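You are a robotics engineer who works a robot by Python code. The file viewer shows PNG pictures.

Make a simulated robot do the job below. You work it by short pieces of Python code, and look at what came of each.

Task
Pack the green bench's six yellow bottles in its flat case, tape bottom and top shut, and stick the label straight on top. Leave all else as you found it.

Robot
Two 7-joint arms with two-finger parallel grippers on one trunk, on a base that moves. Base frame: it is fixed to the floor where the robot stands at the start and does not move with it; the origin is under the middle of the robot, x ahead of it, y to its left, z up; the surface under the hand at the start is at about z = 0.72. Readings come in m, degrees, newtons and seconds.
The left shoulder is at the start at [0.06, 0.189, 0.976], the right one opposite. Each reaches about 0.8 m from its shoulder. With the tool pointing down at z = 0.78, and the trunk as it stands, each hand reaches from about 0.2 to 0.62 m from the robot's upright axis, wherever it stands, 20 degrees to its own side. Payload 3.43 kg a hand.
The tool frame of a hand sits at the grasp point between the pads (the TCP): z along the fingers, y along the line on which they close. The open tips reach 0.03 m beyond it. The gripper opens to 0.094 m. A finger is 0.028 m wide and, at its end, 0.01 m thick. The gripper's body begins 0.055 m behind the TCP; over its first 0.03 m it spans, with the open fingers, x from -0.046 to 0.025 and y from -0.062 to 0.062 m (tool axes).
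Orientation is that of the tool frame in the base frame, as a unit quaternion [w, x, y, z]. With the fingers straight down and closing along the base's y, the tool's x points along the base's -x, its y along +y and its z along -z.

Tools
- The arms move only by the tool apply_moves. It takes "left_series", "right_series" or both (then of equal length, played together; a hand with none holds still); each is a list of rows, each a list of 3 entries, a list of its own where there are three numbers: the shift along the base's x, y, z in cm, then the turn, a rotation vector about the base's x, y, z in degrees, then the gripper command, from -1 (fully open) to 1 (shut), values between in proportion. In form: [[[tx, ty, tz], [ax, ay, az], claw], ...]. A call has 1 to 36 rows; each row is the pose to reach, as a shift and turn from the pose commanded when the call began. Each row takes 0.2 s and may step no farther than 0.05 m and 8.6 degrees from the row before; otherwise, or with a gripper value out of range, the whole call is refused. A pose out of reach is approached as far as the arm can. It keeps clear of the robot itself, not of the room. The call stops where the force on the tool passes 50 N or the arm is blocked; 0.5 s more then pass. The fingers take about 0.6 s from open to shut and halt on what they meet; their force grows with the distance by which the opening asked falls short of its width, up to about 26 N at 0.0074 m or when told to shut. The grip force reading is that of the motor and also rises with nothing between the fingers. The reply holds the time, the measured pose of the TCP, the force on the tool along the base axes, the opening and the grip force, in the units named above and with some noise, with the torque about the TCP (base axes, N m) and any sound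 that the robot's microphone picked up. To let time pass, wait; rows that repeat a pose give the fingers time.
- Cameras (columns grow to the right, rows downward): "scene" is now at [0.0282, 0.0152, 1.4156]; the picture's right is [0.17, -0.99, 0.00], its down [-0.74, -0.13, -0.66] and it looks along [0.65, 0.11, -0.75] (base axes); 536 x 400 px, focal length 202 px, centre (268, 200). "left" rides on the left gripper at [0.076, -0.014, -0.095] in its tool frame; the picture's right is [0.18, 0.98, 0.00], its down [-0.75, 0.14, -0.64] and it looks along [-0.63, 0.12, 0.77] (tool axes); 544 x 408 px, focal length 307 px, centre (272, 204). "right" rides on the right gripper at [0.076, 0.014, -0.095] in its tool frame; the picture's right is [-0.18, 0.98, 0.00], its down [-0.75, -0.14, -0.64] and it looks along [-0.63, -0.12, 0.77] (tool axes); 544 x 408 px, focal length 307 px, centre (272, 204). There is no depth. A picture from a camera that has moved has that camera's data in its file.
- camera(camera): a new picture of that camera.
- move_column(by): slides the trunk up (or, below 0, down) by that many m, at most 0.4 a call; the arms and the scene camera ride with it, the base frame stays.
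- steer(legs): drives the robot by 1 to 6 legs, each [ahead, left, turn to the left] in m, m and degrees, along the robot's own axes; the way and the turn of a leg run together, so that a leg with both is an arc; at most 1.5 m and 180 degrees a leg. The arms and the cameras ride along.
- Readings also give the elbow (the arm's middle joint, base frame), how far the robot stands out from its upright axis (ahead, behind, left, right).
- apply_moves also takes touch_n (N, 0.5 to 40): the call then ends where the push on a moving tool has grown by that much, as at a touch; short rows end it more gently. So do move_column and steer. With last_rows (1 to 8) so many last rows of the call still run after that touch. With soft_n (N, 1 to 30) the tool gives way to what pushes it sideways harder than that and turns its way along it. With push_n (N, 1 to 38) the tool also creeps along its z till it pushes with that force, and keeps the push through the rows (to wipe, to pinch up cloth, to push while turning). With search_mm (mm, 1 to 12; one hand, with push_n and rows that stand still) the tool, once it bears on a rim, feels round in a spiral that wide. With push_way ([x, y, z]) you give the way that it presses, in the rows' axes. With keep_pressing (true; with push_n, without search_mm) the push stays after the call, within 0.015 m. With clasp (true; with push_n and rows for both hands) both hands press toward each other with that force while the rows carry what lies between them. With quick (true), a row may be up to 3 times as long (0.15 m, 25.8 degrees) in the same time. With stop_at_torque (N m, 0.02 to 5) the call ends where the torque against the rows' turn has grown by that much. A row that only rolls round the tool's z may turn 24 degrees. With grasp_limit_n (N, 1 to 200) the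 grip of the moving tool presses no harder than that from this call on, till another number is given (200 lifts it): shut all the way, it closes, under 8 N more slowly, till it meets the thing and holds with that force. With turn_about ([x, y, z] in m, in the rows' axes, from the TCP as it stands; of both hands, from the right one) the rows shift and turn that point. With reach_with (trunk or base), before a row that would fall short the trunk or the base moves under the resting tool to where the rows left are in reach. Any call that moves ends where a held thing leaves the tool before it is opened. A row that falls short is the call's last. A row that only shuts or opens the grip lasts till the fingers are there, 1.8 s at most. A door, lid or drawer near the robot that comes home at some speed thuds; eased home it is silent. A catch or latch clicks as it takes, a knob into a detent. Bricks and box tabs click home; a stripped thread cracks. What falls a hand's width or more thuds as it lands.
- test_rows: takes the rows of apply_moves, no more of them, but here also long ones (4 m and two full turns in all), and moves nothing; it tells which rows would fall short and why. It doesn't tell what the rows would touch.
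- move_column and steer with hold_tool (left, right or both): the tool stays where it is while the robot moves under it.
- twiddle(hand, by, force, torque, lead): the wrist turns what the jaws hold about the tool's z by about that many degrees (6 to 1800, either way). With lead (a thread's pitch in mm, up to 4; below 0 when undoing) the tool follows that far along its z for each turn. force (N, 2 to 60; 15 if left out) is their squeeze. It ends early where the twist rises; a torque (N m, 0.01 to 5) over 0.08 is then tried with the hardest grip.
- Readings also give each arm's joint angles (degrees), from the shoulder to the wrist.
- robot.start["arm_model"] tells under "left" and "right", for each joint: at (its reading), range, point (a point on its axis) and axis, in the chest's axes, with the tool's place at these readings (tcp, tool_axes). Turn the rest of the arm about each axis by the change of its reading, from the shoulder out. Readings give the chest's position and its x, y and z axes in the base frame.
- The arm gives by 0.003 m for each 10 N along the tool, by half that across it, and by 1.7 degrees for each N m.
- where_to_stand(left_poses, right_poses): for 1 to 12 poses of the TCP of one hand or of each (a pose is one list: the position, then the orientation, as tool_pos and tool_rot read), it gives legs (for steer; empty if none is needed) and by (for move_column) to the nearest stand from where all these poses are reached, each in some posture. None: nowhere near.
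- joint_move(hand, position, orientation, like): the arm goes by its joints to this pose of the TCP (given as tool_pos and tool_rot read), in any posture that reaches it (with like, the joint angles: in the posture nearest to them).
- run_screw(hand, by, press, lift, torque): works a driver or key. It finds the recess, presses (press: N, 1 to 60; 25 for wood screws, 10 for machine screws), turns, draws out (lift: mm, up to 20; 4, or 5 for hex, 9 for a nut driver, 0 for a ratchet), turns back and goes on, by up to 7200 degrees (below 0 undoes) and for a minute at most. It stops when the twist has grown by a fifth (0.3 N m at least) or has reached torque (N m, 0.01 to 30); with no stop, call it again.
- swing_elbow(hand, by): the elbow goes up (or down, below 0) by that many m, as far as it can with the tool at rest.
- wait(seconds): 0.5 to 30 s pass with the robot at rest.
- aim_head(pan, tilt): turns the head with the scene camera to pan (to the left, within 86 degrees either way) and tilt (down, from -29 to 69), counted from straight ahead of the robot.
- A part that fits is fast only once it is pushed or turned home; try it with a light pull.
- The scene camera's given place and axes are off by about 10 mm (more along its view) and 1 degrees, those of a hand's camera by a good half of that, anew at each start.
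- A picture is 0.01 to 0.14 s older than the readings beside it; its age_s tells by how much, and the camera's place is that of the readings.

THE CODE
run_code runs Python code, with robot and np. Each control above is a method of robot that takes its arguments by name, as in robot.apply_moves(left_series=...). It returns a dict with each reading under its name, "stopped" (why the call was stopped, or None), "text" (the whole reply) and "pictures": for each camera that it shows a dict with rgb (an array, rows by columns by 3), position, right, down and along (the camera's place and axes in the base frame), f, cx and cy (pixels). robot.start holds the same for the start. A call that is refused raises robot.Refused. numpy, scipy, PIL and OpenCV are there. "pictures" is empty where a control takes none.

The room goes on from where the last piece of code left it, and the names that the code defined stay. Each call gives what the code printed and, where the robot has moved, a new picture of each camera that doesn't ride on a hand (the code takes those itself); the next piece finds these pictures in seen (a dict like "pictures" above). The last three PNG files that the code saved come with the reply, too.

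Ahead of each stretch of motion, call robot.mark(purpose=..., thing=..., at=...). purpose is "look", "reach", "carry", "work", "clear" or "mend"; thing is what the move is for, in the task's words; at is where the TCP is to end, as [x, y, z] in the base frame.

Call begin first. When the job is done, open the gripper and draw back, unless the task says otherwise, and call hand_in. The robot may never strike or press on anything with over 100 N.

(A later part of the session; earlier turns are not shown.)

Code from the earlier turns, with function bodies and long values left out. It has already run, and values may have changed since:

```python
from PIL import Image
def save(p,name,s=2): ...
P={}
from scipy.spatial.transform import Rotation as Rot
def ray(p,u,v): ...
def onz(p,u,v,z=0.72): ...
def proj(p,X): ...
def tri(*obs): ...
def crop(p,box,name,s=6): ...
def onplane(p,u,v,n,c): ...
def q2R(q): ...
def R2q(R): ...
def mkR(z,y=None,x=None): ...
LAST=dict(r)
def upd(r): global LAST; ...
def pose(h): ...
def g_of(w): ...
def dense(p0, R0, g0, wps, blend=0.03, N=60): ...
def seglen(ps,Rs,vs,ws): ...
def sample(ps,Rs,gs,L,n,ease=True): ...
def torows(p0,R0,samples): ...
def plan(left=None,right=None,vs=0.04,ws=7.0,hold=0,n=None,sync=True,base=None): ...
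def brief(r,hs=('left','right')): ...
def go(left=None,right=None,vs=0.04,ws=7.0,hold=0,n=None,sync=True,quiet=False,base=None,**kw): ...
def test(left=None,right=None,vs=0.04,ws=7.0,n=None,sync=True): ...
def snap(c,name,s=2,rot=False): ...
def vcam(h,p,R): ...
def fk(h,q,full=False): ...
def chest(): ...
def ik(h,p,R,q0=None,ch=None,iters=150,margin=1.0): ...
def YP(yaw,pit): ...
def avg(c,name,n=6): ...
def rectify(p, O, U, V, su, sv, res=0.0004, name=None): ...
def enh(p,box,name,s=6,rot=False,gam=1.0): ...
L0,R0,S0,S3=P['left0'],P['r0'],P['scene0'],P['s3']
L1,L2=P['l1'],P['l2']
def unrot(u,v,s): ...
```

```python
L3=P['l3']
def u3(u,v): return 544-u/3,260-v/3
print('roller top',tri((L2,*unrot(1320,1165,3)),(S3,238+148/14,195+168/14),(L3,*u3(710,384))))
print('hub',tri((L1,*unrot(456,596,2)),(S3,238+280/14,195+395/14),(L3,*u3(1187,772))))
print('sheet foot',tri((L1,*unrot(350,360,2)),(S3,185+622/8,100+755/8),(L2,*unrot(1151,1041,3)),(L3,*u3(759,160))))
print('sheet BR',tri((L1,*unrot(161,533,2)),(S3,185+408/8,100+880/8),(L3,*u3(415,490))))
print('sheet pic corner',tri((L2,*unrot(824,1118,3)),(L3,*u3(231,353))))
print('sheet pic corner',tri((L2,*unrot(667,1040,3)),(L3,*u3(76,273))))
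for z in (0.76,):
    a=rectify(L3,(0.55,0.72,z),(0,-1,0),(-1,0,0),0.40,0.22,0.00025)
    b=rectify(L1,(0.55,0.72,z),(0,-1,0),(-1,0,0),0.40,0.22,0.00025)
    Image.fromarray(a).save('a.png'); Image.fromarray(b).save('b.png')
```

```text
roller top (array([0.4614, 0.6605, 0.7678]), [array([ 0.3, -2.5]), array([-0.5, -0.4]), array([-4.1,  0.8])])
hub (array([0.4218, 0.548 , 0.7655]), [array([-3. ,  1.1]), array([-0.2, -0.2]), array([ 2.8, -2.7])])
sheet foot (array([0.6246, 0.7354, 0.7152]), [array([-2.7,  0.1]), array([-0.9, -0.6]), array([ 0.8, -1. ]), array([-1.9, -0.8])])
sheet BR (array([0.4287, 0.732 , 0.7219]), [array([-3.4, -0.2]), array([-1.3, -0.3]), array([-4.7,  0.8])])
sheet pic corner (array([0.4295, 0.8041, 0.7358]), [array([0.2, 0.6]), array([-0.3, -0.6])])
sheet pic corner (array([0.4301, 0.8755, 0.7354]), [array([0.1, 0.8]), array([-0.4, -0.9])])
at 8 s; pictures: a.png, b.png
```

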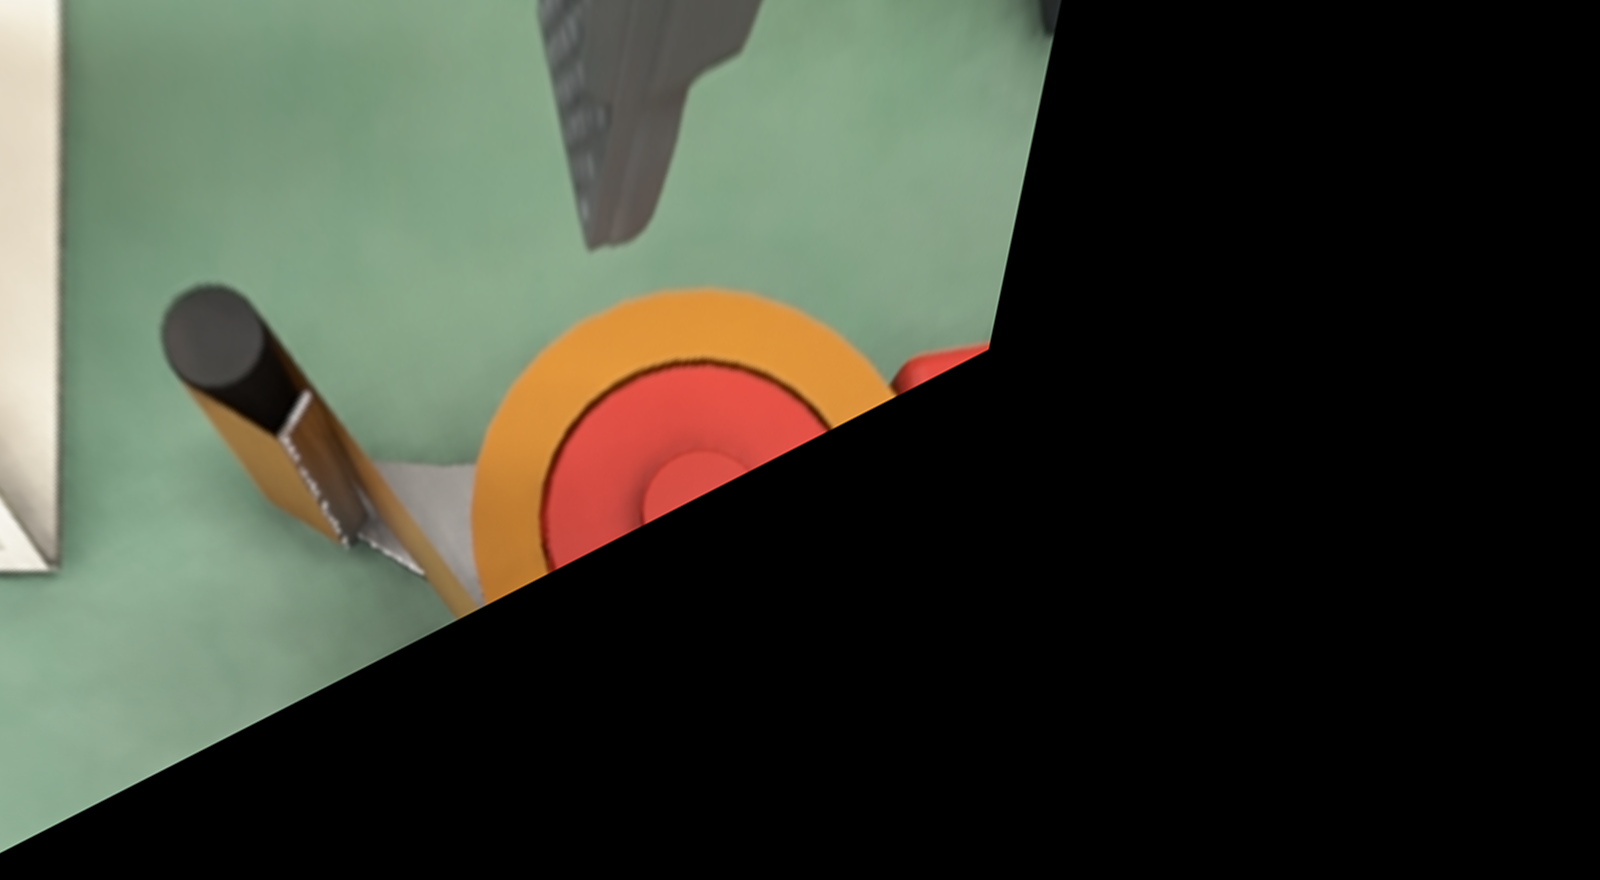

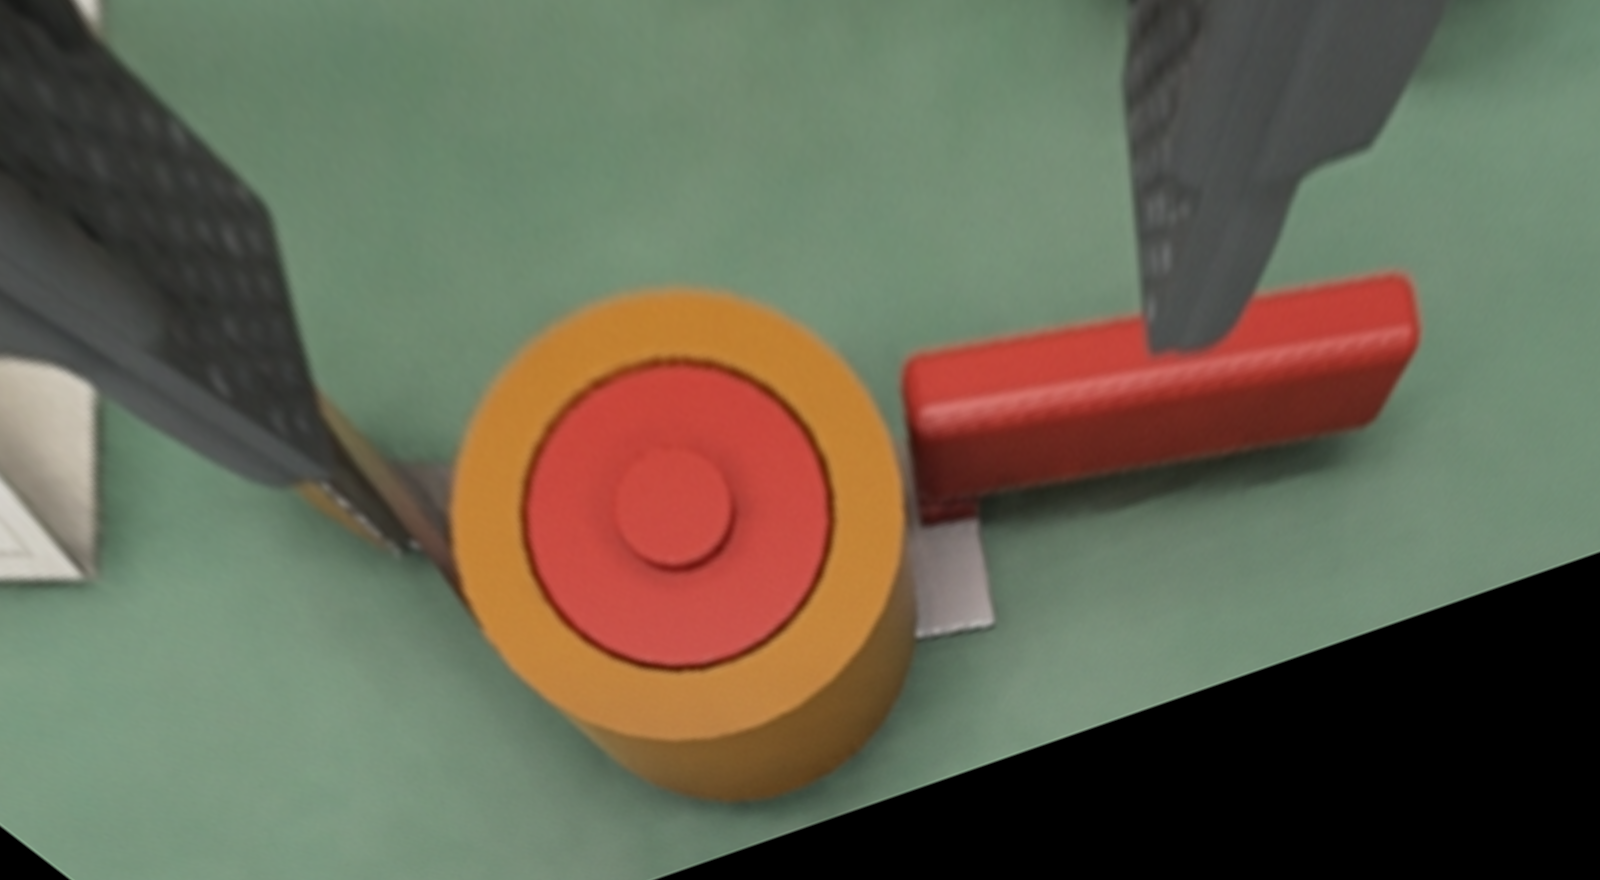

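```python
for h in ('left','right'):
    vc=vcam(h,(0,0,0),Rot.identity())
    print(h,[ (proj(vc,(x,y,0.03))*2).round() for y in (-0.047,0.047) for x in (0.014,-0.014)])
enh(P['left0'],(120,80,200,200),'a.png',8); 
A=Image.new('RGB',(1600,1000))
for i,(p,b) in enumerate([(P['l2'],(140,85,200,185)),(P['l2'],(355,125,415,225)),(P['r0'],(125,145,185,245)),(P['r0'],(330,115,390,215))]):
    a=(255*(p['rgb']/255.)**0.6).astype(np.uint8)
    A.paste(Image.fromarray(a).crop(b).resize((360,600),Image.BICUBIC),(i*400,0))
A=A.crop((0,0,1600,600)); A.save('a.png')
enh(P['scene0'],(195,170,380,270),'b.png',8)
```

```text
left [array([338., 231.]), array([341., 339.]), array([753., 302.]), array([710., 395.])]
right [array([335., 302.]), array([378., 395.]), array([750., 231.]), array([747., 339.])]
at 8 s; pictures: a.png, b.png
```

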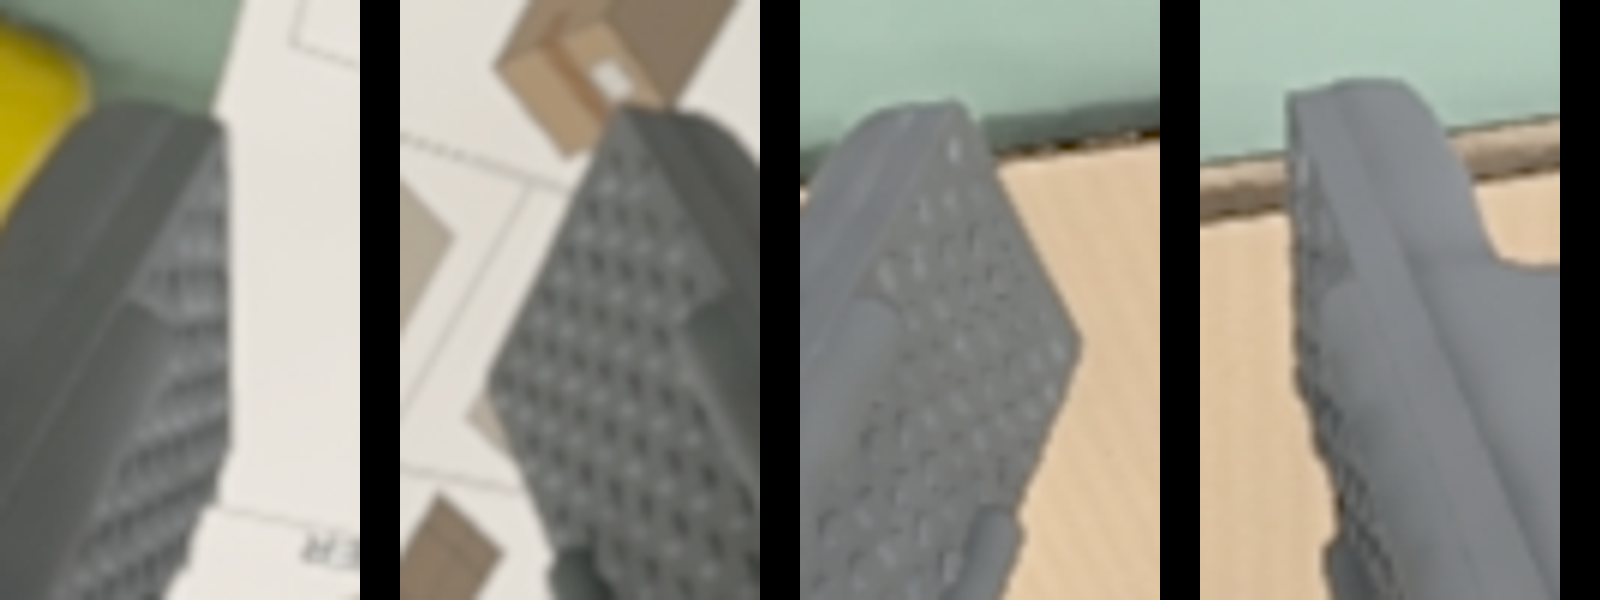

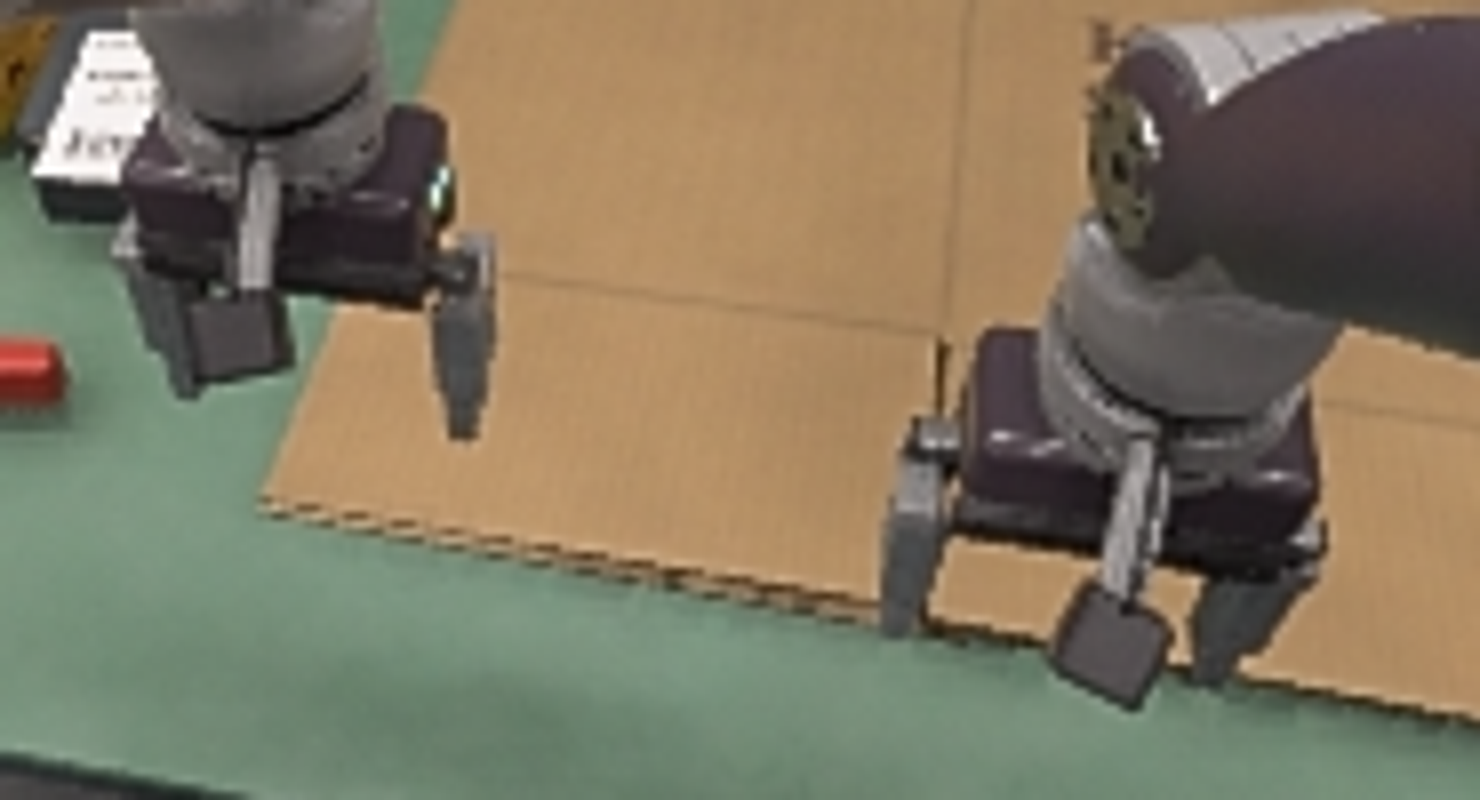

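```python
from scipy.optimize import least_squares
COR={'scene':np.zeros(6),'left':np.zeros(6),'right':np.zeros(6)}
def cor(p,c,x=None):
    x=COR[c] if x is None else x
    A=np.c_[p['right'],p['down'],p['along']]
    q=dict(p); q['position']=p['position']+A@x[:3]
    B=A@Rot.from_rotvec(x[3:]).as_matrix(); q['right'],q['down'],q['along']=B.T
    return q
def camof(n): return {'s':'scene','l':'left','r':'right'}[n[0]]
def C(n): return cor(P[n],camof(n))
P['lT']=vcam('left',(0,0,0),Rot.identity()); P['rT']=vcam('right',(0,0,0),Rot.identity())
FIX=[] # (pic,u,v,X,sigma)
for u,v,X in [(177.5,105.7,(0.014,-0.047,0.03)),(178.8,159.2,(-0.014,-0.047,0.03)),(391.3,142.5,(0.014,0.047,0.03)),(369.5,189.7,(-0.014,0.047,0.03))]: FIX.append(('lT',u,v,np.array(X),1.5))
for u,v,X in [(151.7,162,(0.014,-0.047,0.03)),(172,202,(-0.014,-0.047,0.03)),(344.5,130.7,(0.014,0.047,0.03)),(346,178,(-0.014,0.047,0.03))]: FIX.append(('rT',u,v,np.array(X),1.5))
lp=np.array(robot.start['left_tool_pos']); rp=np.array(robot.start['right_tool_pos'])
FIX+=[('scene0',253,224.75,lp+[-0.014,-0.052,-0.03],0.7),('scene0',218.5,219.75,lp+[-0.014,0.052,-0.03],0.7),('scene0',307.1,249.6,rp+[-0.014,0.052,-0.03],0.7),('scene0',346.5,255.9,rp+[-0.014,-0.052,-0.03],0.7)]
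OBS={
'nl':[('left0',335.5,120),('scene0',227.4,232.5),('s3',315,272.5)],
'slotL':[('left0',10,61),('r0',300,157)],
'slotR':[('left0',2,54),('r0',294.5,155)],
'slotroot':[('left0',49.5,191.5),('r0',308.3,252.5),('scene0',312.7,212),('s3',424,305)],
'lcn':[('left0',299.5,226.5),('scene0',236,207.7),('s3',338.3,247.7)],
'lcf':[('r0',480,339),('scene0',256.7,160),('s3',373,212)],
'fl':[('r0',461.5,371.5),('scene0',263,143.3),('s3',386,199.3)],
'nr':[('r0',7.5,192),('scene0',412,265.7)],
'slotf':[('scene0',317,165),('s3',451,249.3)],
'roller':[('l2',*unrot(1320,1165,3)),('s3',238+148/14,195+168/14),('l3',*u3(710,384))],
'hub':[('l1',*unrot(456,596,2)),('s3',238+282/14,195+395/14)],
'foot':[('l1',*unrot(350,360,2)),('s3',185+622/8,100+755/8),('l2',*unrot(1151,1041,3)),('l3',*u3(759,160))],
'sheetBR':[('l1',*unrot(161,533,2)),('s3',185+408/8,100+880/8),('l3',*u3(415,490))],
'pic1':[('l2',*unrot(824,1118,3)),('l3',*u3(231,353)),('l1',*unrot(60,483,2))],
'pic2':[('l2',*unrot(667,1040,3)),('l3',*u3(76,273))],
'pic3':[('l2',*unrot(738,877,3)),('l3',*u3(117,70))],
'plate':[('l1',*unrot(616,718,2)),('s3',238+445/14,195+648/14),('left0',524,138.5)],
'sheetBL':[('l2',*unrot(283,878,3)),('s3',185+78/8,100+622/8)],
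'sheetTL':[('l2',*unrot(545,446,3)),('s3',185+185/8,100+240/8),('scene0',14,131.5)],
'labelNR':[('left0',370.5,259.5),('s3',238+1158/14,195+478/14),('l1',*unrot(957,455,2))],
}
def BA(verbose=True):
    names=list(OBS); X0=[tri(*[(C(n),u,v) for n,u,v in OBS[k]])[0] for k in names]
    cams=['scene','left','right']
    def f(x):
        cc={c:x[6*i:6*i+6] for i,c in enumerate(cams)}; cache={}
        def G(n):
            if n not in cache: cache[n]=cor(P[n],camof(n),cc[camof(n)])
            return cache[n]
        r=[]
        for c in cams:
            s=1 if c=='scene' else 0.6
            r+=list(cc[c]/(s*np.array([.006,.006,.012,.012,.012,.012])))
        for n,u,v,X,sg in FIX: r+=list((proj(G(n),X)-[u,v])/sg)
        for i,k in enumerate(names):
            for n,u,v in OBS[k]: r+=list((proj(G(n),x[18+3*i:21+3*i])-[u,v])/(0.6 if n[0]=='s' else 1.0))
        return np.array(r)
    s=least_squares(f,np.r_[np.concatenate([COR[c] for c in cams]),np.ravel(X0)],loss='soft_l1',x_scale=0.01)
    for i,c in enumerate(cams): COR[c]=s.x[6*i:6*i+6]
    PT={k:s.x[18+3*i:21+3*i] for i,k in enumerate(names)}
    if verbose:
        for c in cams: print(c,COR[c][:3]*1000,np.degrees(COR[c][3:]))
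        for n,u,v,X,sg in FIX: print(n,(proj(C(n),X)-[u,v]).round(1),end='; ')
        print()
        for k in names: print(k,PT[k],[(proj(C(n),PT[k])-[u,v]).round(1).tolist() for n,u,v in OBS[k]])
    return PT
PT=BA()
```

```text
scene [ 3.1315  0.1081 10.7096] [ 0.3645 -0.3385 -0.3692]
left [-5.0891  4.0325  3.2707] [ 0.1646 -0.0685  0.2269]
right [ 9.7089 -2.3477 -9.0875] [ 0.5191  0.4672 -0.1686]
lT [ 1.4 -0.8]; lT [0.7 2.3]; lT [-1.  -1.2]; lT [-2.4  0.1]; rT [-0.2 -0.7]; rT [1.  2.5]; rT [-0.3 -1.1]; rT [-0.1  1.1]; scene0 [-0.3 -0. ]; scene0 [ 0.4 -0.1]; scene0 [0.3 0. ]; scene0 [-0.5 -0.1]; 
nl [0.4313 0.244  0.7329] [[-0.0, -0.2], [0.5, 0.2], [-0.2, -0.8]]
slotL [ 0.4276 -0.0707  0.7394] [[0.0, -0.1], [-0.0, 0.1]]
slotR [ 0.423  -0.0761  0.7395] [[-0.2, 0.5], [0.0, -0.7]]
slotroot [ 0.5842 -0.0775  0.7379] [[0.0, 0.5], [0.1, 0.0], [-0.1, 1.0], [0.1, 0.1]]
lcn [0.4546 0.1992 0.8812] [[-0.0, 0.1], [0.2, -2.5], [-0.8, 3.3]]
lcf [0.9154 0.2343 0.7266] [[0.1, -0.2], [0.2, -0.5], [-0.1, 0.3]]
fl [1.0723 0.2305 0.726 ] [[-0.0, 0.0], [0.1, 0.5], [0.0, -0.4]]
nr [ 0.4192 -0.4281  0.728 ] [[-0.0, -0.1], [0.0, -0.1]]
slotf [ 0.9137 -0.0899  0.7359] [[0.0, -0.1], [-0.0, 0.1]]
roller [0.4616 0.6581 0.7748] [[-0.4, -0.8], [0.1, -0.0], [0.4, 0.8]]
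hub [0.4173 0.5421 0.7806] [[-0.0, 0.1], [-0.1, 0.1]]
foot [0.6235 0.7311 0.7218] [[0.3, 0.7], [0.1, 0.1], [-0.1, -0.3], [-0.1, -0.2]]
sheetBR [0.4338 0.733  0.7224] [[0.4, -0.4], [-0.4, 0.2], [-0.5, 0.4]]
pic1 [0.4372 0.803  0.7364] [[-0.0, -0.5], [-0.6, -0.2], [1.4, 1.1]]
pic2 [0.4378 0.8753 0.7366] [[0.0, 0.2], [-0.1, -0.2]]
pic3 [0.4707 0.8746 0.7939] [[0.0, 0.2], [-0.0, -0.1]]
plate [0.4185 0.468  0.7227] [[0.1, -0.3], [0.3, 0.0], [0.1, 0.3]]
sheetBL [0.4369 1.1479 0.7215] [[0.3, 0.2], [0.5, 0.2]]
sheetTL [0.5896 1.1556 0.9823] [[-0.7, -0.6], [0.0, -0.1], [-0.4, 0.1]]
labelNR [0.5789 0.3284 0.789 ] [[0.1, -0.2], [0.2, -0.3], [-0.0, -0.0]]
at 8 s; pictures: none, as the robot has not moved
```

```python
del OBS['lcn']; PT=BA(False)
for k in ('nl','slotL','slotR','slotroot','slotf','lcf','fl','nr'): print(k,PT[k])
R0c=C('r0'); L0c=C('left0')
print('floor flap corner',onz(R0c,220+450/8,110+314/8,0.7235),'floor edge',onz(R0c,220+990/8,110+243/8,0.7235),onz(L0c,335.5,117,0.7235),onz(L0c,1,49,0.7235))
print('crease left',onz(L0c,299.5,226.5,0.728),onz(R0c,542.5,226.5,0.728))
S0c=C('scene0')
print('bench',onz(S0c,1241/3,913/3,0.72),onz(S0c,160,772/3,0.72),onz(C('s3'),166,177,0.72),onz(R0c,0,64,0.72),onz(R0c,325,0,0.72), 'far',onz(S0c,715/3,423/3,0.72))
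print('chest front',[onz(S0c,270,315,z) for z in (0.85,0.9,0.95)])
def Rh(yaw,pit,roll):
    # tool pointing along +x, yawed left, pitched down; roll 0: camera below, +90: camera on the left
    return Rot.from_euler('z',yaw,degrees=True)*Rot.from_euler('y',pit,degrees=True)*Rot.from_euler('x',roll,degrees=True)*mkR([1,0,0],y=[0,1,0])
print(Rh(0,20,90).as_matrix())
for yaw,pit in [(0,20),(0,28),(-15,22),(-25,22)]:
    print(yaw,pit,ik('left',(0.365,-0.04,0.79),Rh(yaw,pit,90)))
    test(left=[((0.40,0.35,0.87),Rh(0,50,40)),((0.365,-0.04,0.79),Rh(yaw,pit,90))],right=[((0.35,-0.22,0.88),YP(15,20)),((0.36,-0.25,0.83),YP(35,42))])
```

```text
nl [0.4313 0.2439 0.7332]
slotL [ 0.4277 -0.0707  0.7396]
slotR [ 0.4231 -0.0761  0.7397]
slotroot [ 0.5844 -0.0775  0.7382]
slotf [ 0.9133 -0.0895  0.7371]
lcf [0.9155 0.2345 0.7271]
fl [1.0722 0.2308 0.7267]
nr [ 0.4198 -0.4285  0.728 ]
floor flap corner [ 0.4226 -0.0957  0.7235] floor edge [ 0.4249 -0.0208  0.7235] [0.4321 0.2458 0.7235] [ 0.4242 -0.0872  0.7235]
crease left [0.5958 0.2451 0.728 ] [0.6006 0.2398 0.728 ]
bench [ 0.2911 -0.4027  0.72  ] [0.2937 0.4585 0.72  ] [0.3106 1.287  0.72  ] [ 0.2888 -0.3371  0.72  ] [ 0.2921 -0.032   0.72  ] far [1.0845 0.389  0.72  ]
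chest front [array([0.154 , 0.0294, 0.85  ]), array([0.1434, 0.0279, 0.9   ]), array([0.1328, 0.0265, 0.95  ])]
[[ 0.      0.342   0.9397]
 [ 1.      0.     -0.    ]
 [-0.      0.9397 -0.342 ]]
0 20 (array([-63.9593,  13.0758,  66.1172,  96.2769,  65.5622, -68.0652,
       -94.4714]), np.float64(8.943360334948268e-06), np.float64(0.0025231107284427565))
19 rows: left hand would fall short: row 10, 11, 12, 13, 14, 15, 16, 17, 18, 19 (row 10: joint 2, 7 at its end (1 is at the shoulder); short by 0.034 m and 5.0 degrees; the last pose is in reach with the trunk moved by -0.05 m; with reach_with the robot looks for a place from which the rows are in reach)
0 28 (array([-61.6638,  10.275 ,  61.4013, 100.8202,  65.5514, -58.6684,
       -97.8301]), np.float64(4.5537700572227435e-05), np.float64(0.014680265517049476))
19 rows: left hand would fall short: row 10, 11, 12, 13, 14, 15, 16, 17, 18, 19 (row 10: joint 2, 7 at its end (1 is at the shoulder); short by 0.031 m and 4.0 degrees; the last pose is in reach with the trunk moved by -0.05 m; with reach_with the robot looks for a place from which the rows are in reach)
-15 22 (array([-56.0528,   1.3435,  76.4847,  98.9382,  42.0078, -65.5573,
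       -92.4135]), np.float64(1.4989639825119086e-05), np.float64(0.003117066749776405))
19 rows: left hand would fall short: row 10, 11, 12, 13, 14, 15, 16, 17, 18, 19 (row 10: joint 2, 7 at its end (1 is at the shoulder); short by 0.033 m and 6.0 degrees; the last pose is in reach with the trunk moved by -0.05 m; with reach_with the robot looks for a place from which the rows are in reach)
-25 22 (array([-48.2824, -14.2575,  92.4373,  93.1604,  25.0425, -60.0559,
       -94.016 ]), np.float64(2.9731979921611917e-05), np.float64(0.004315409588335355))
19 rows: left hand would fall short: row 10, 11, 12, 13, 14, 15, 16, 17, 18, 19 (row 10: joint 2, 7 at its end (1 is at the shoulder); short by 0.039 m and 7.0 degrees; the last pose is in reach with the trunk moved by -0.05 m; with reach_with the robot looks for a place from which the rows are in reach)
at 8 s; pictures: scene
```

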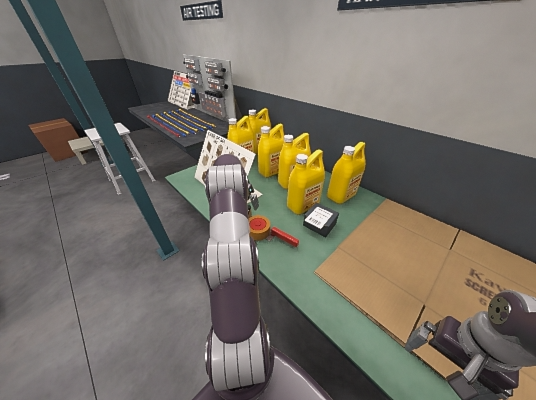

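```python
def simpath(h,wps,q0=None,ch=None,n=None,start=None,show=1):
    q=np.array(LAST[h+'_joint angles'] if q0 is None else q0,float)
    c,A=chest() if ch is None else ch
    if start is None:
        t,R=fk(h,q); start=(A@t+c,Rot.from_matrix(A@R))
    ps,Rs,gs=dense(start[0],start[1],0,wps); L=seglen(ps,Rs,0.04,7)
    S=sample(ps,Rs,gs,L,n or int(np.ceil(sum(L))),ease=False); worst=0
    for i,(p,R,g) in enumerate(S):
        q1,e,er=ik(h,p,R,q,(c,A),iters=60); dq=abs(q1-q).max(); q=q1; worst=max(worst,e+er*0.004)
        if show and (i%show==0 or e>0.002 or i==len(S)-1): print(i,p.round(3),q.round(),'err %.3f %.1f dq %.0f'%(e,er,dq))
    return q,worst
def CH(x,y,z,yaw=0): return np.array([x,y,z]),Rot.from_euler('z',yaw,degrees=True).as_matrix()
ch=CH(-0.12,0,0.976)
q,e,er=ik('left',(0.37,-0.04,0.79),Rh(-5,20,90),[-30,10,60,90,40,-60,-90],ch); print(q,e,er)
wps=[((0.425,-0.04,0.785),Rh(-5,20,90))]
for th in (10,20,30,45,60,75,90,105,120):
    wps.append(((0.44,0.245-0.285*np.cos(np.radians(th)),0.725+0.285*np.sin(np.radians(th))),Rh(0,0,90-th)))
simpath('left',wps,q,ch,show=2)
```

```text
[-41.5835  21.4047  59.944   84.6335  40.7874 -58.9822 -99.6882] 9.76824587236928e-06 0.0038636024624362757
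0 [ 0.409 -0.04   0.786] [ -37.   26.   57.   79.   38.  -55. -102.] err 0.000 0.0 dq 6
2 [ 0.432 -0.038  0.78 ] [-37.  35.  58.  70.  37. -65. -96.] err 0.000 0.0 dq 7
4 [ 0.44  -0.034  0.78 ] [-37.  43.  59.  61.  38. -76. -90.] err 0.000 0.0 dq 5
6 [ 0.44  -0.013  0.844] [-34.  27.  62.  70.  36. -73. -77.] err 0.000 0.0 dq 8
8 [0.44  0.023 0.9  ] [-29.  13.  64.  79.  31. -69. -64.] err 0.000 0.0 dq 7
10 [0.44  0.071 0.947] [-22.   1.  65.  86.  24. -64. -49.] err 0.000 0.0 dq 8
12 [0.44  0.128 0.982] [-12.  -8.  65.  91.  14. -58. -32.] err 0.000 0.0 dq 9
14 [0.44  0.192 1.003] [  1. -13.  64.  93.  -1. -55. -10.] err 0.000 0.0 dq 11
16 [0.44  0.259 1.008] [ 13. -11.  63.  92. -16. -54.  13.] err 0.000 0.0 dq 11
18 [0.44  0.325 0.998] [ 25.  -5.  61.  88. -30. -58.  33.] err 0.000 0.0 dq 10
20 [0.44  0.387 0.972] [ 34.   6.  58.  82. -39. -62.  51.] err 0.000 0.0 dq 9
at 8 s; pictures: none, as the robot has not moved
```

```python
def jpath(h,q0,q1,ch,n=6):
    c,A=ch
    for s in np.linspace(0,1,n+1):
        q=np.array(q0)*(1-s)+np.array(q1)*s; t,R,pts,ax=fk(h,q,True); print('  tcp',(A@t+c).round(3),'wrist',(A@pts[5]+c).round(3),'z',(A@R[:,2]).round(2))
qL=ik('left',(0.375,-0.045,0.795),Rh(-5,20,90),[-41,21,60,85,41,-59,-100],ch); print(qL)
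jpath('left',LAST['left_joint angles'],qL[0],ch)
qR=ik('right',(0.33,-0.25,0.83),Rh(20,22,0),[20,20,60,85,0,-50,0],ch); print(qR)
jpath('right',LAST['right_joint angles'],qR[0],ch)
vc=vcam('right',(0.33,-0.25,0.83),Rh(20,22,0)); print(proj(vc,(0.425,-0.05,0.73)))
```

```text
(array([ -41.6592,   21.5383,   58.9416,   84.0079,   41.477 ,  -57.8696,
       -100.8617]), np.float64(3.1175250958745347e-06), np.float64(0.0009263441359162064))
  tcp [0.299 0.619 0.867] wrist [0.241 0.603 1.063] z [ 0.29  0.08 -0.95]
  tcp [0.415 0.518 0.84 ] wrist [0.329 0.494 1.025] z [ 0.42  0.12 -0.9 ]
  tcp [0.489 0.391 0.818] wrist [0.376 0.366 0.988] z [ 0.55  0.12 -0.83]
  tcp [0.516 0.258 0.802] wrist [0.378 0.236 0.952] z [ 0.67  0.11 -0.74]
  tcp [0.5   0.134 0.791] wrist [0.341 0.119 0.92 ] z [ 0.77  0.07 -0.63]
  tcp [0.449 0.031 0.788] wrist [0.272 0.029 0.891] z [ 0.87  0.01 -0.5 ]
  tcp [ 0.375 -0.045  0.795] wrist [ 0.183 -0.028  0.865] z [ 0.94 -0.08 -0.34]
(array([ 30.735 ,   3.4645,  62.5222, 104.6955, -54.1709, -62.2659,
         8.1493]), np.float64(8.546778834694688e-06), np.float64(0.0028315952710957094))
  tcp [ 0.214 -0.099  0.928] wrist [ 0.214 -0.099  1.133] z [ 0.  0. -1.]
  tcp [ 0.275 -0.146  0.896] wrist [ 0.23  -0.138  1.095] z [ 0.22 -0.04 -0.97]
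  tcp [ 0.32  -0.19   0.871] wrist [ 0.235 -0.179  1.057] z [ 0.42 -0.05 -0.91]
  tcp [ 0.347 -0.223  0.85 ] wrist [ 0.229 -0.221  1.018] z [ 0.58 -0.01 -0.82]
  tcp [ 0.357 -0.243  0.835] wrist [ 0.212 -0.259  0.979] z [ 0.71  0.08 -0.7 ]
  tcp [ 0.351 -0.251  0.827] wrist [ 0.186 -0.291  0.942] z [ 0.8   0.2  -0.56]
  tcp [ 0.33 -0.25  0.83] wrist [ 0.151 -0.315  0.907] z [ 0.87  0.32 -0.37]
[473.3997 -24.0478]
at 8 s; pictures: none, as the robot has not moved
```

```python
robot.mark(purpose="reach",thing="flat case",at=[0.375,-0.045,0.795])
r=upd(robot.steer(legs=[[-0.12,0,0]])); brief(r)
r=upd(robot.aim_head(pan=5,tilt=42))
WL=[((0.36,0.45,0.90),Rh(32,55,15)),((0.38,0.22,0.88),Rh(4,30,45)),((0.36,0.05,0.85),Rh(-15,20,75)),((0.375,-0.045,0.795),Rh(-5,20,90))]
WR=[((0.28,-0.16,0.89),Rh(5,62,-20)),((0.32,-0.21,0.86),Rh(-3,35,-45),0),((0.34,-0.24,0.83),Rh(-5,20,-70),1),((0.35,-0.235,0.81),Rh(25,18,-90),1)]
test(left=WL,right=WR)
vc=vcam('right',WR[-1][0],WR[-1][1]); print(proj(vc,(0.425,-0.05,0.73)))
```

```text
t 9.7 stopped: None
left pos [0.302  0.6189 0.8666] z [ 0.287  0.077 -0.955] y [-0.266  0.964 -0.002] F [-0.1, 0.4, 0.2] T [0.04, -0.04, 0.03] w 0.0941 gf 0.1 q [54.0, 44.1, 8.2, 65.9, 14.3, 49.1, -46.7]
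right pos [ 0.2149 -0.0979  0.9272] z [ 0.    -0.002 -1.   ] y [ 0.     1.    -0.002] F [-0.4, -0.3, 0.4] T [0.01, 0.02, 0.01] w 0.094 gf 0.0 q [-18.2, -2.2, 14.5, 118.4, 0.0, 49.3, 18.1]
  | robot x, y, heading: [-0.1227, -0.0014, 0.1]
  | chest position: [-0.1193, 0.0008, 0.9769]
26 rows: right hand would fall short: row 11, 12, 13, 14, 15, 16, 17, 18, 19, 20, 21, 22, 23, 24, 25, 26 (row 11: joint 2, 5 at its end (1 is at the shoulder); short by 0.011 m and 5.0 degrees; another posture of the arm reaches the last pose; with reach_with the robot looks for a place from which the rows are in reach)
[323.9032 196.628 ]
at 11 s; pictures: scene
```

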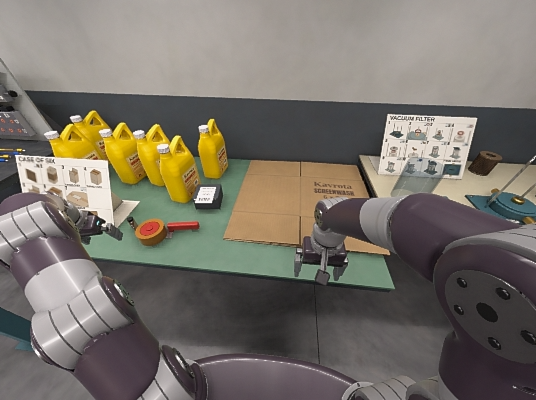

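```python
avg('scene','s4')
def shoulder(h):
    c,A=chest(); return c+A@np.array([0.0592,0.1887 if h=='left' else -0.189,0])
def azim(h,p):
    d=np.array(p)-shoulder(h); return np.degrees(np.arctan2(d[1],d[0]))
def inplane(h,p0,pit0,roll0,p1,pit1,roll1,k=6,g0=None,g1=None):
    out=[]
    for s in np.linspace(0,1,k+1)[1:]:
        p=np.array(p0)*(1-s)+np.array(p1)*s
        out.append((p,Rh(azim(h,p),pit0+(pit1-pit0)*s,roll0+(roll1-roll0)*s),None if g0 is None else g0+(g1-g0)*s))
    return out
pr=pose('right')[0]; a=azim('right',pr)
print(a,(Rh(a,90,a)*pose('right')[1].inv()).magnitude())
WR=inplane('right',pr,90,a,(0.345,-0.225,0.84),20,-60,8,-1,1)+[((0.35,-0.235,0.815),Rh(25,18,-90),1)]
test(left=WL,right=WR)
```

```text
18.34755356834994 0.001999999333333773
22 rows: every row is in reach
at 11 s; pictures: scene
```

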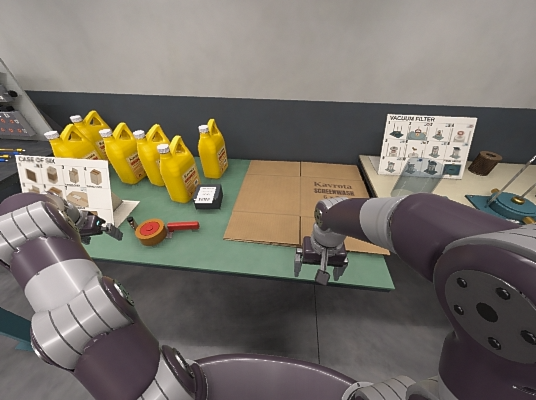

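```python
robot.mark(purpose="reach",thing="flat case",at=[0.375,-0.045,0.795])
go(left=WL,right=WR)
avg('left','l5',3);avg('right','r5',3);avg('scene','s5',3)
def show(n,name,s=2,rot=0,gam=0.85,pts=None,box=None):
    from PIL import ImageDraw
    p=P[n]; a=(255*(p['rgb']/255.)**gam).astype(np.uint8); im=Image.fromarray(a)
    if box is None: box=(0,0,im.width,im.height)
    im=im.crop(box); im=im.resize((int(im.width*s),int(im.height*s)),Image.BICUBIC)
    if pts is not None:
        d=ImageDraw.Draw(im); c=C(n)
        for X in pts:
            X=np.array(X,float)
            if X.ndim==1:
                u,v=(proj(c,X)-box[:2])*s; d.ellipse((u-3,v-3,u+3,v+3),outline=(255,0,0))
            else:
                if all((x-c['position'])@c['along']>0.01 for x in X): d.line([tuple((proj(c,x)-box[:2])*s) for x in X],fill=(0,80,255))
    if rot: im=im.rotate(rot,expand=True)
    im.save(name)
pts=[PT['slotL'],PT['slotR'],PT['slotroot'],PT['nl']]
show('l5','a.png',3,pts=pts,box=(0,0,544,300)); show('r5','b.png',3,pts=pts,box=(0,0,544,300))
```

```text
t 16.6 stopped: None
left pos [ 0.3729 -0.0456  0.7972] z [ 0.936 -0.084 -0.343] y [ 0.342 -0.027  0.939] F [-0.5, 0.6, 0.3] T [0.01, -0.02, 0.0] w 0.0941 gf 0.0 q [-41.9, 30.8, 42.5, 97.2, 39.3, -62.5, -96.2]
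right pos [ 0.3487 -0.2383  0.8158] z [ 0.862  0.399 -0.313] y [-0.283 -0.132 -0.95 ] F [0.3, 0.0, 0.1] T [0.03, 0.03, 0.02] w 0.0002 gf 20.4 q [29.4, 14.8, 58.2, 101.2, -55.9, -68.6, -85.1]
  | left joints allow a turn about the tool's z of: [80.0, -280.0]
  | right joints allow a turn about the tool's z of: [260.0, -90.0]
  | robot x, y, heading: [-0.1227, -0.0014, 0.1]
  | chest position: [-0.1174, -0.001, 0.9786]
at 17 s; pictures: scene, a.png, b.png
```

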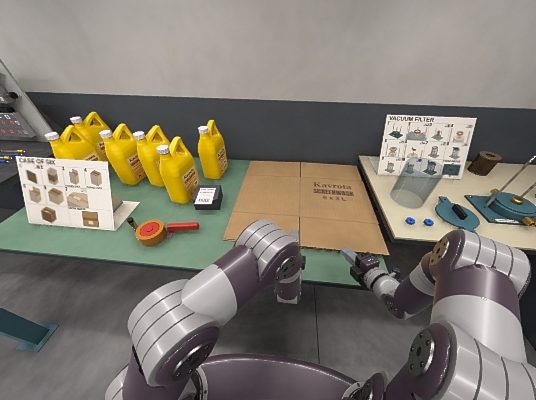

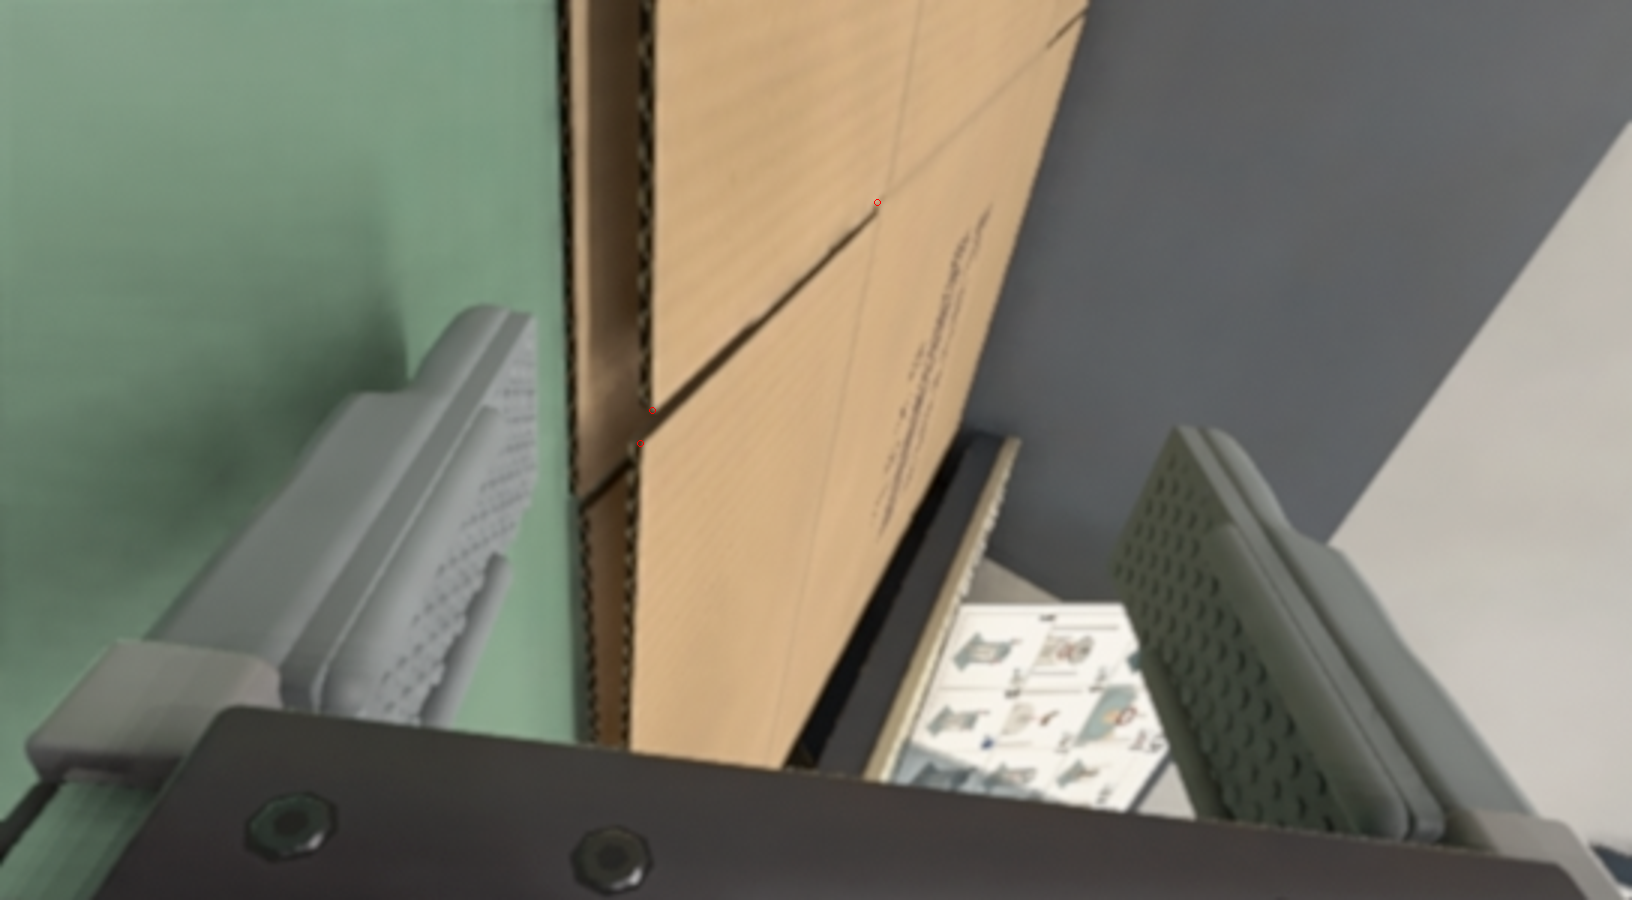

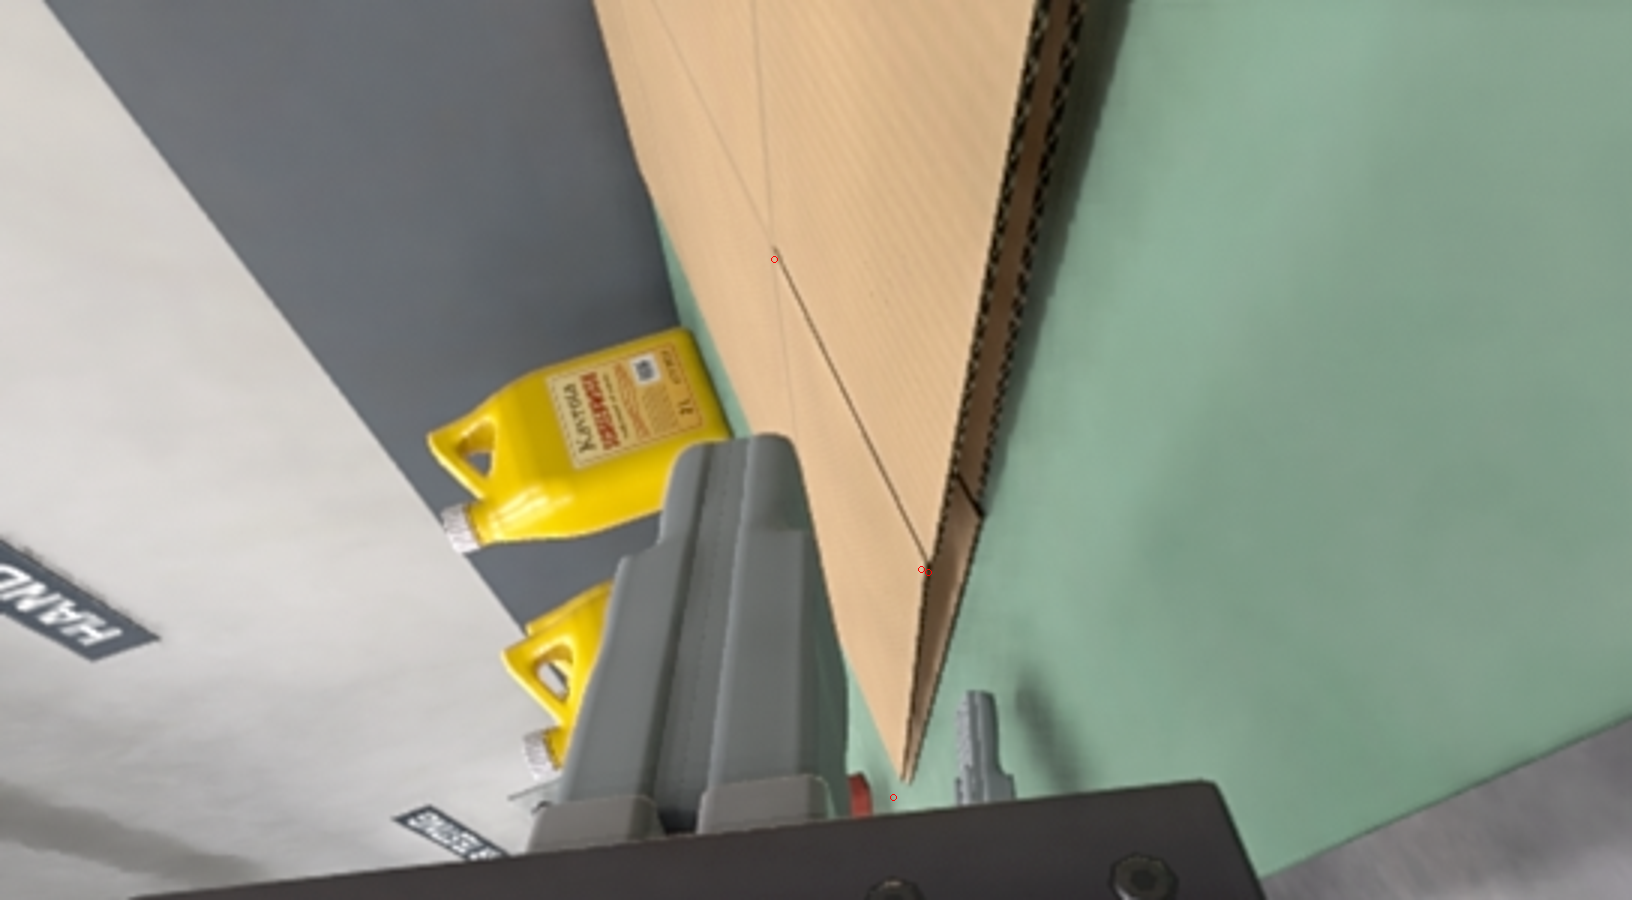

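```python
OBS['slotL']+= [('l5',653/3,411/3)]
OBS['slotR']+= [('l5',642/3,446/3),('r5',930/3,565/3)]
OBS['slotroot']+= [('l5',877/3,210/3),('r5',776/3,250/3)]
OBS['floorC']=[('l5',581/3,496/3),('r5',978/3,512/3),('r0',220+450/8,110+316/8)]
OBS['nl']+=[('r5',903/3,777/3)]
PT=BA(False)
for k in ('nl','slotL','slotR','slotroot','floorC','nr','fl'): print(k,PT[k],[(proj(C(n),PT[k])-[u,v]).round(1).tolist() for n,u,v in OBS[k]])
c=C('l5')
for u,v in [(557,50),(570,50),(640,50),(655,50),(566,300),(576,300),(639,300),(652,300)]: print(onplane(c,u/3,v/3,[1,0,0],0.427 if u>600 else 0.425))
print(onz(c,557/3,50/3,0.72),onz(c,566/3,300/3,0.72))
```

```text
nl [0.4363 0.2463 0.7241] [[-0.4, 0.5], [0.6, 0.2], [-0.6, -0.7], [0.8, 1.7]]
slotL [ 0.4286 -0.0718  0.7392] [[0.2, 0.2], [-0.1, -0.4], [0.1, 0.2]]
slotR [ 0.4239 -0.0773  0.7393] [[-0.2, 0.8], [-0.2, -1.2], [0.1, -0.1], [0.1, 0.2]]
slotroot [ 0.5854 -0.0792  0.7383] [[-0.4, 0.5], [-0.5, -0.6], [0.1, 1.0], [0.1, 0.2], [0.6, -1.5], [0.1, -0.1]]
floorC [ 0.4258 -0.098   0.7234] [[-0.4, -0.3], [-0.0, 0.7], [-0.7, 1.2]]
nr [ 0.4204 -0.4296  0.7301] [[-0.0, -0.3], [0.1, -0.4]]
fl [1.0723 0.2292 0.7292] [[0.2, -0.1], [0.3, 0.3], [0.0, -0.4]]
[ 0.425  -0.0104  0.7224]
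[ 0.425  -0.0099  0.7247]
[ 0.427  -0.0077  0.7357]
[ 0.427  -0.0071  0.7382]
[ 0.425  -0.0518  0.7223]
[ 0.425  -0.0511  0.7244]
[ 0.427  -0.0481  0.7363]
[ 0.427  -0.0473  0.739 ]
[ 0.4288 -0.0116  0.72  ] [ 0.4286 -0.054   0.72  ]
at 17 s; pictures: none, as the robot has not moved
```

```python
robot.mark(purpose="reach",thing="flat case",at=[0.447,-0.046,0.789])
RL=Rh(-3,20,90)
go(left=[((0.40,-0.046,0.789),RL),((0.447,-0.046,0.789),RL)],vs=0.012,touch_n=5)
avg('left','l6',2);avg('right','r6',2)
show('l6','a.png',3,box=(0,0,544,300)); show('r6','b.png',4,box=(200,100,450,300))
```

```text
t 19.8 stopped: stopped in row 6 (left hand): the force on the tool changed by as much as was asked; the commanded pose now lies on the row's line, as far along as the tool got
left pos [ 0.4307 -0.0449  0.7875] z [ 0.937 -0.049 -0.345] y [ 0.344 -0.023  0.939] F [-0.2, -0.5, -0.3] T [-0.04, 0.06, -0.01] w 0.0941 gf 0.0 q [-36.9, 38.3, 37.6, 87.7, 38.9, -56.7, -101.1]
  | left joints allow a turn about the tool's z of: [70.0, -290.0]
  | robot x, y, heading: [-0.1226, -0.0014, 0.1]
  | chest position: [-0.1172, -0.0011, 0.9786]
  | stopped in row 6 (left hand): the force on the tool changed by as much as was asked; the commanded pose now lies on the row's line, as far along as the tool got
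at 20 s; pictures: scene, a.png, b.png
```

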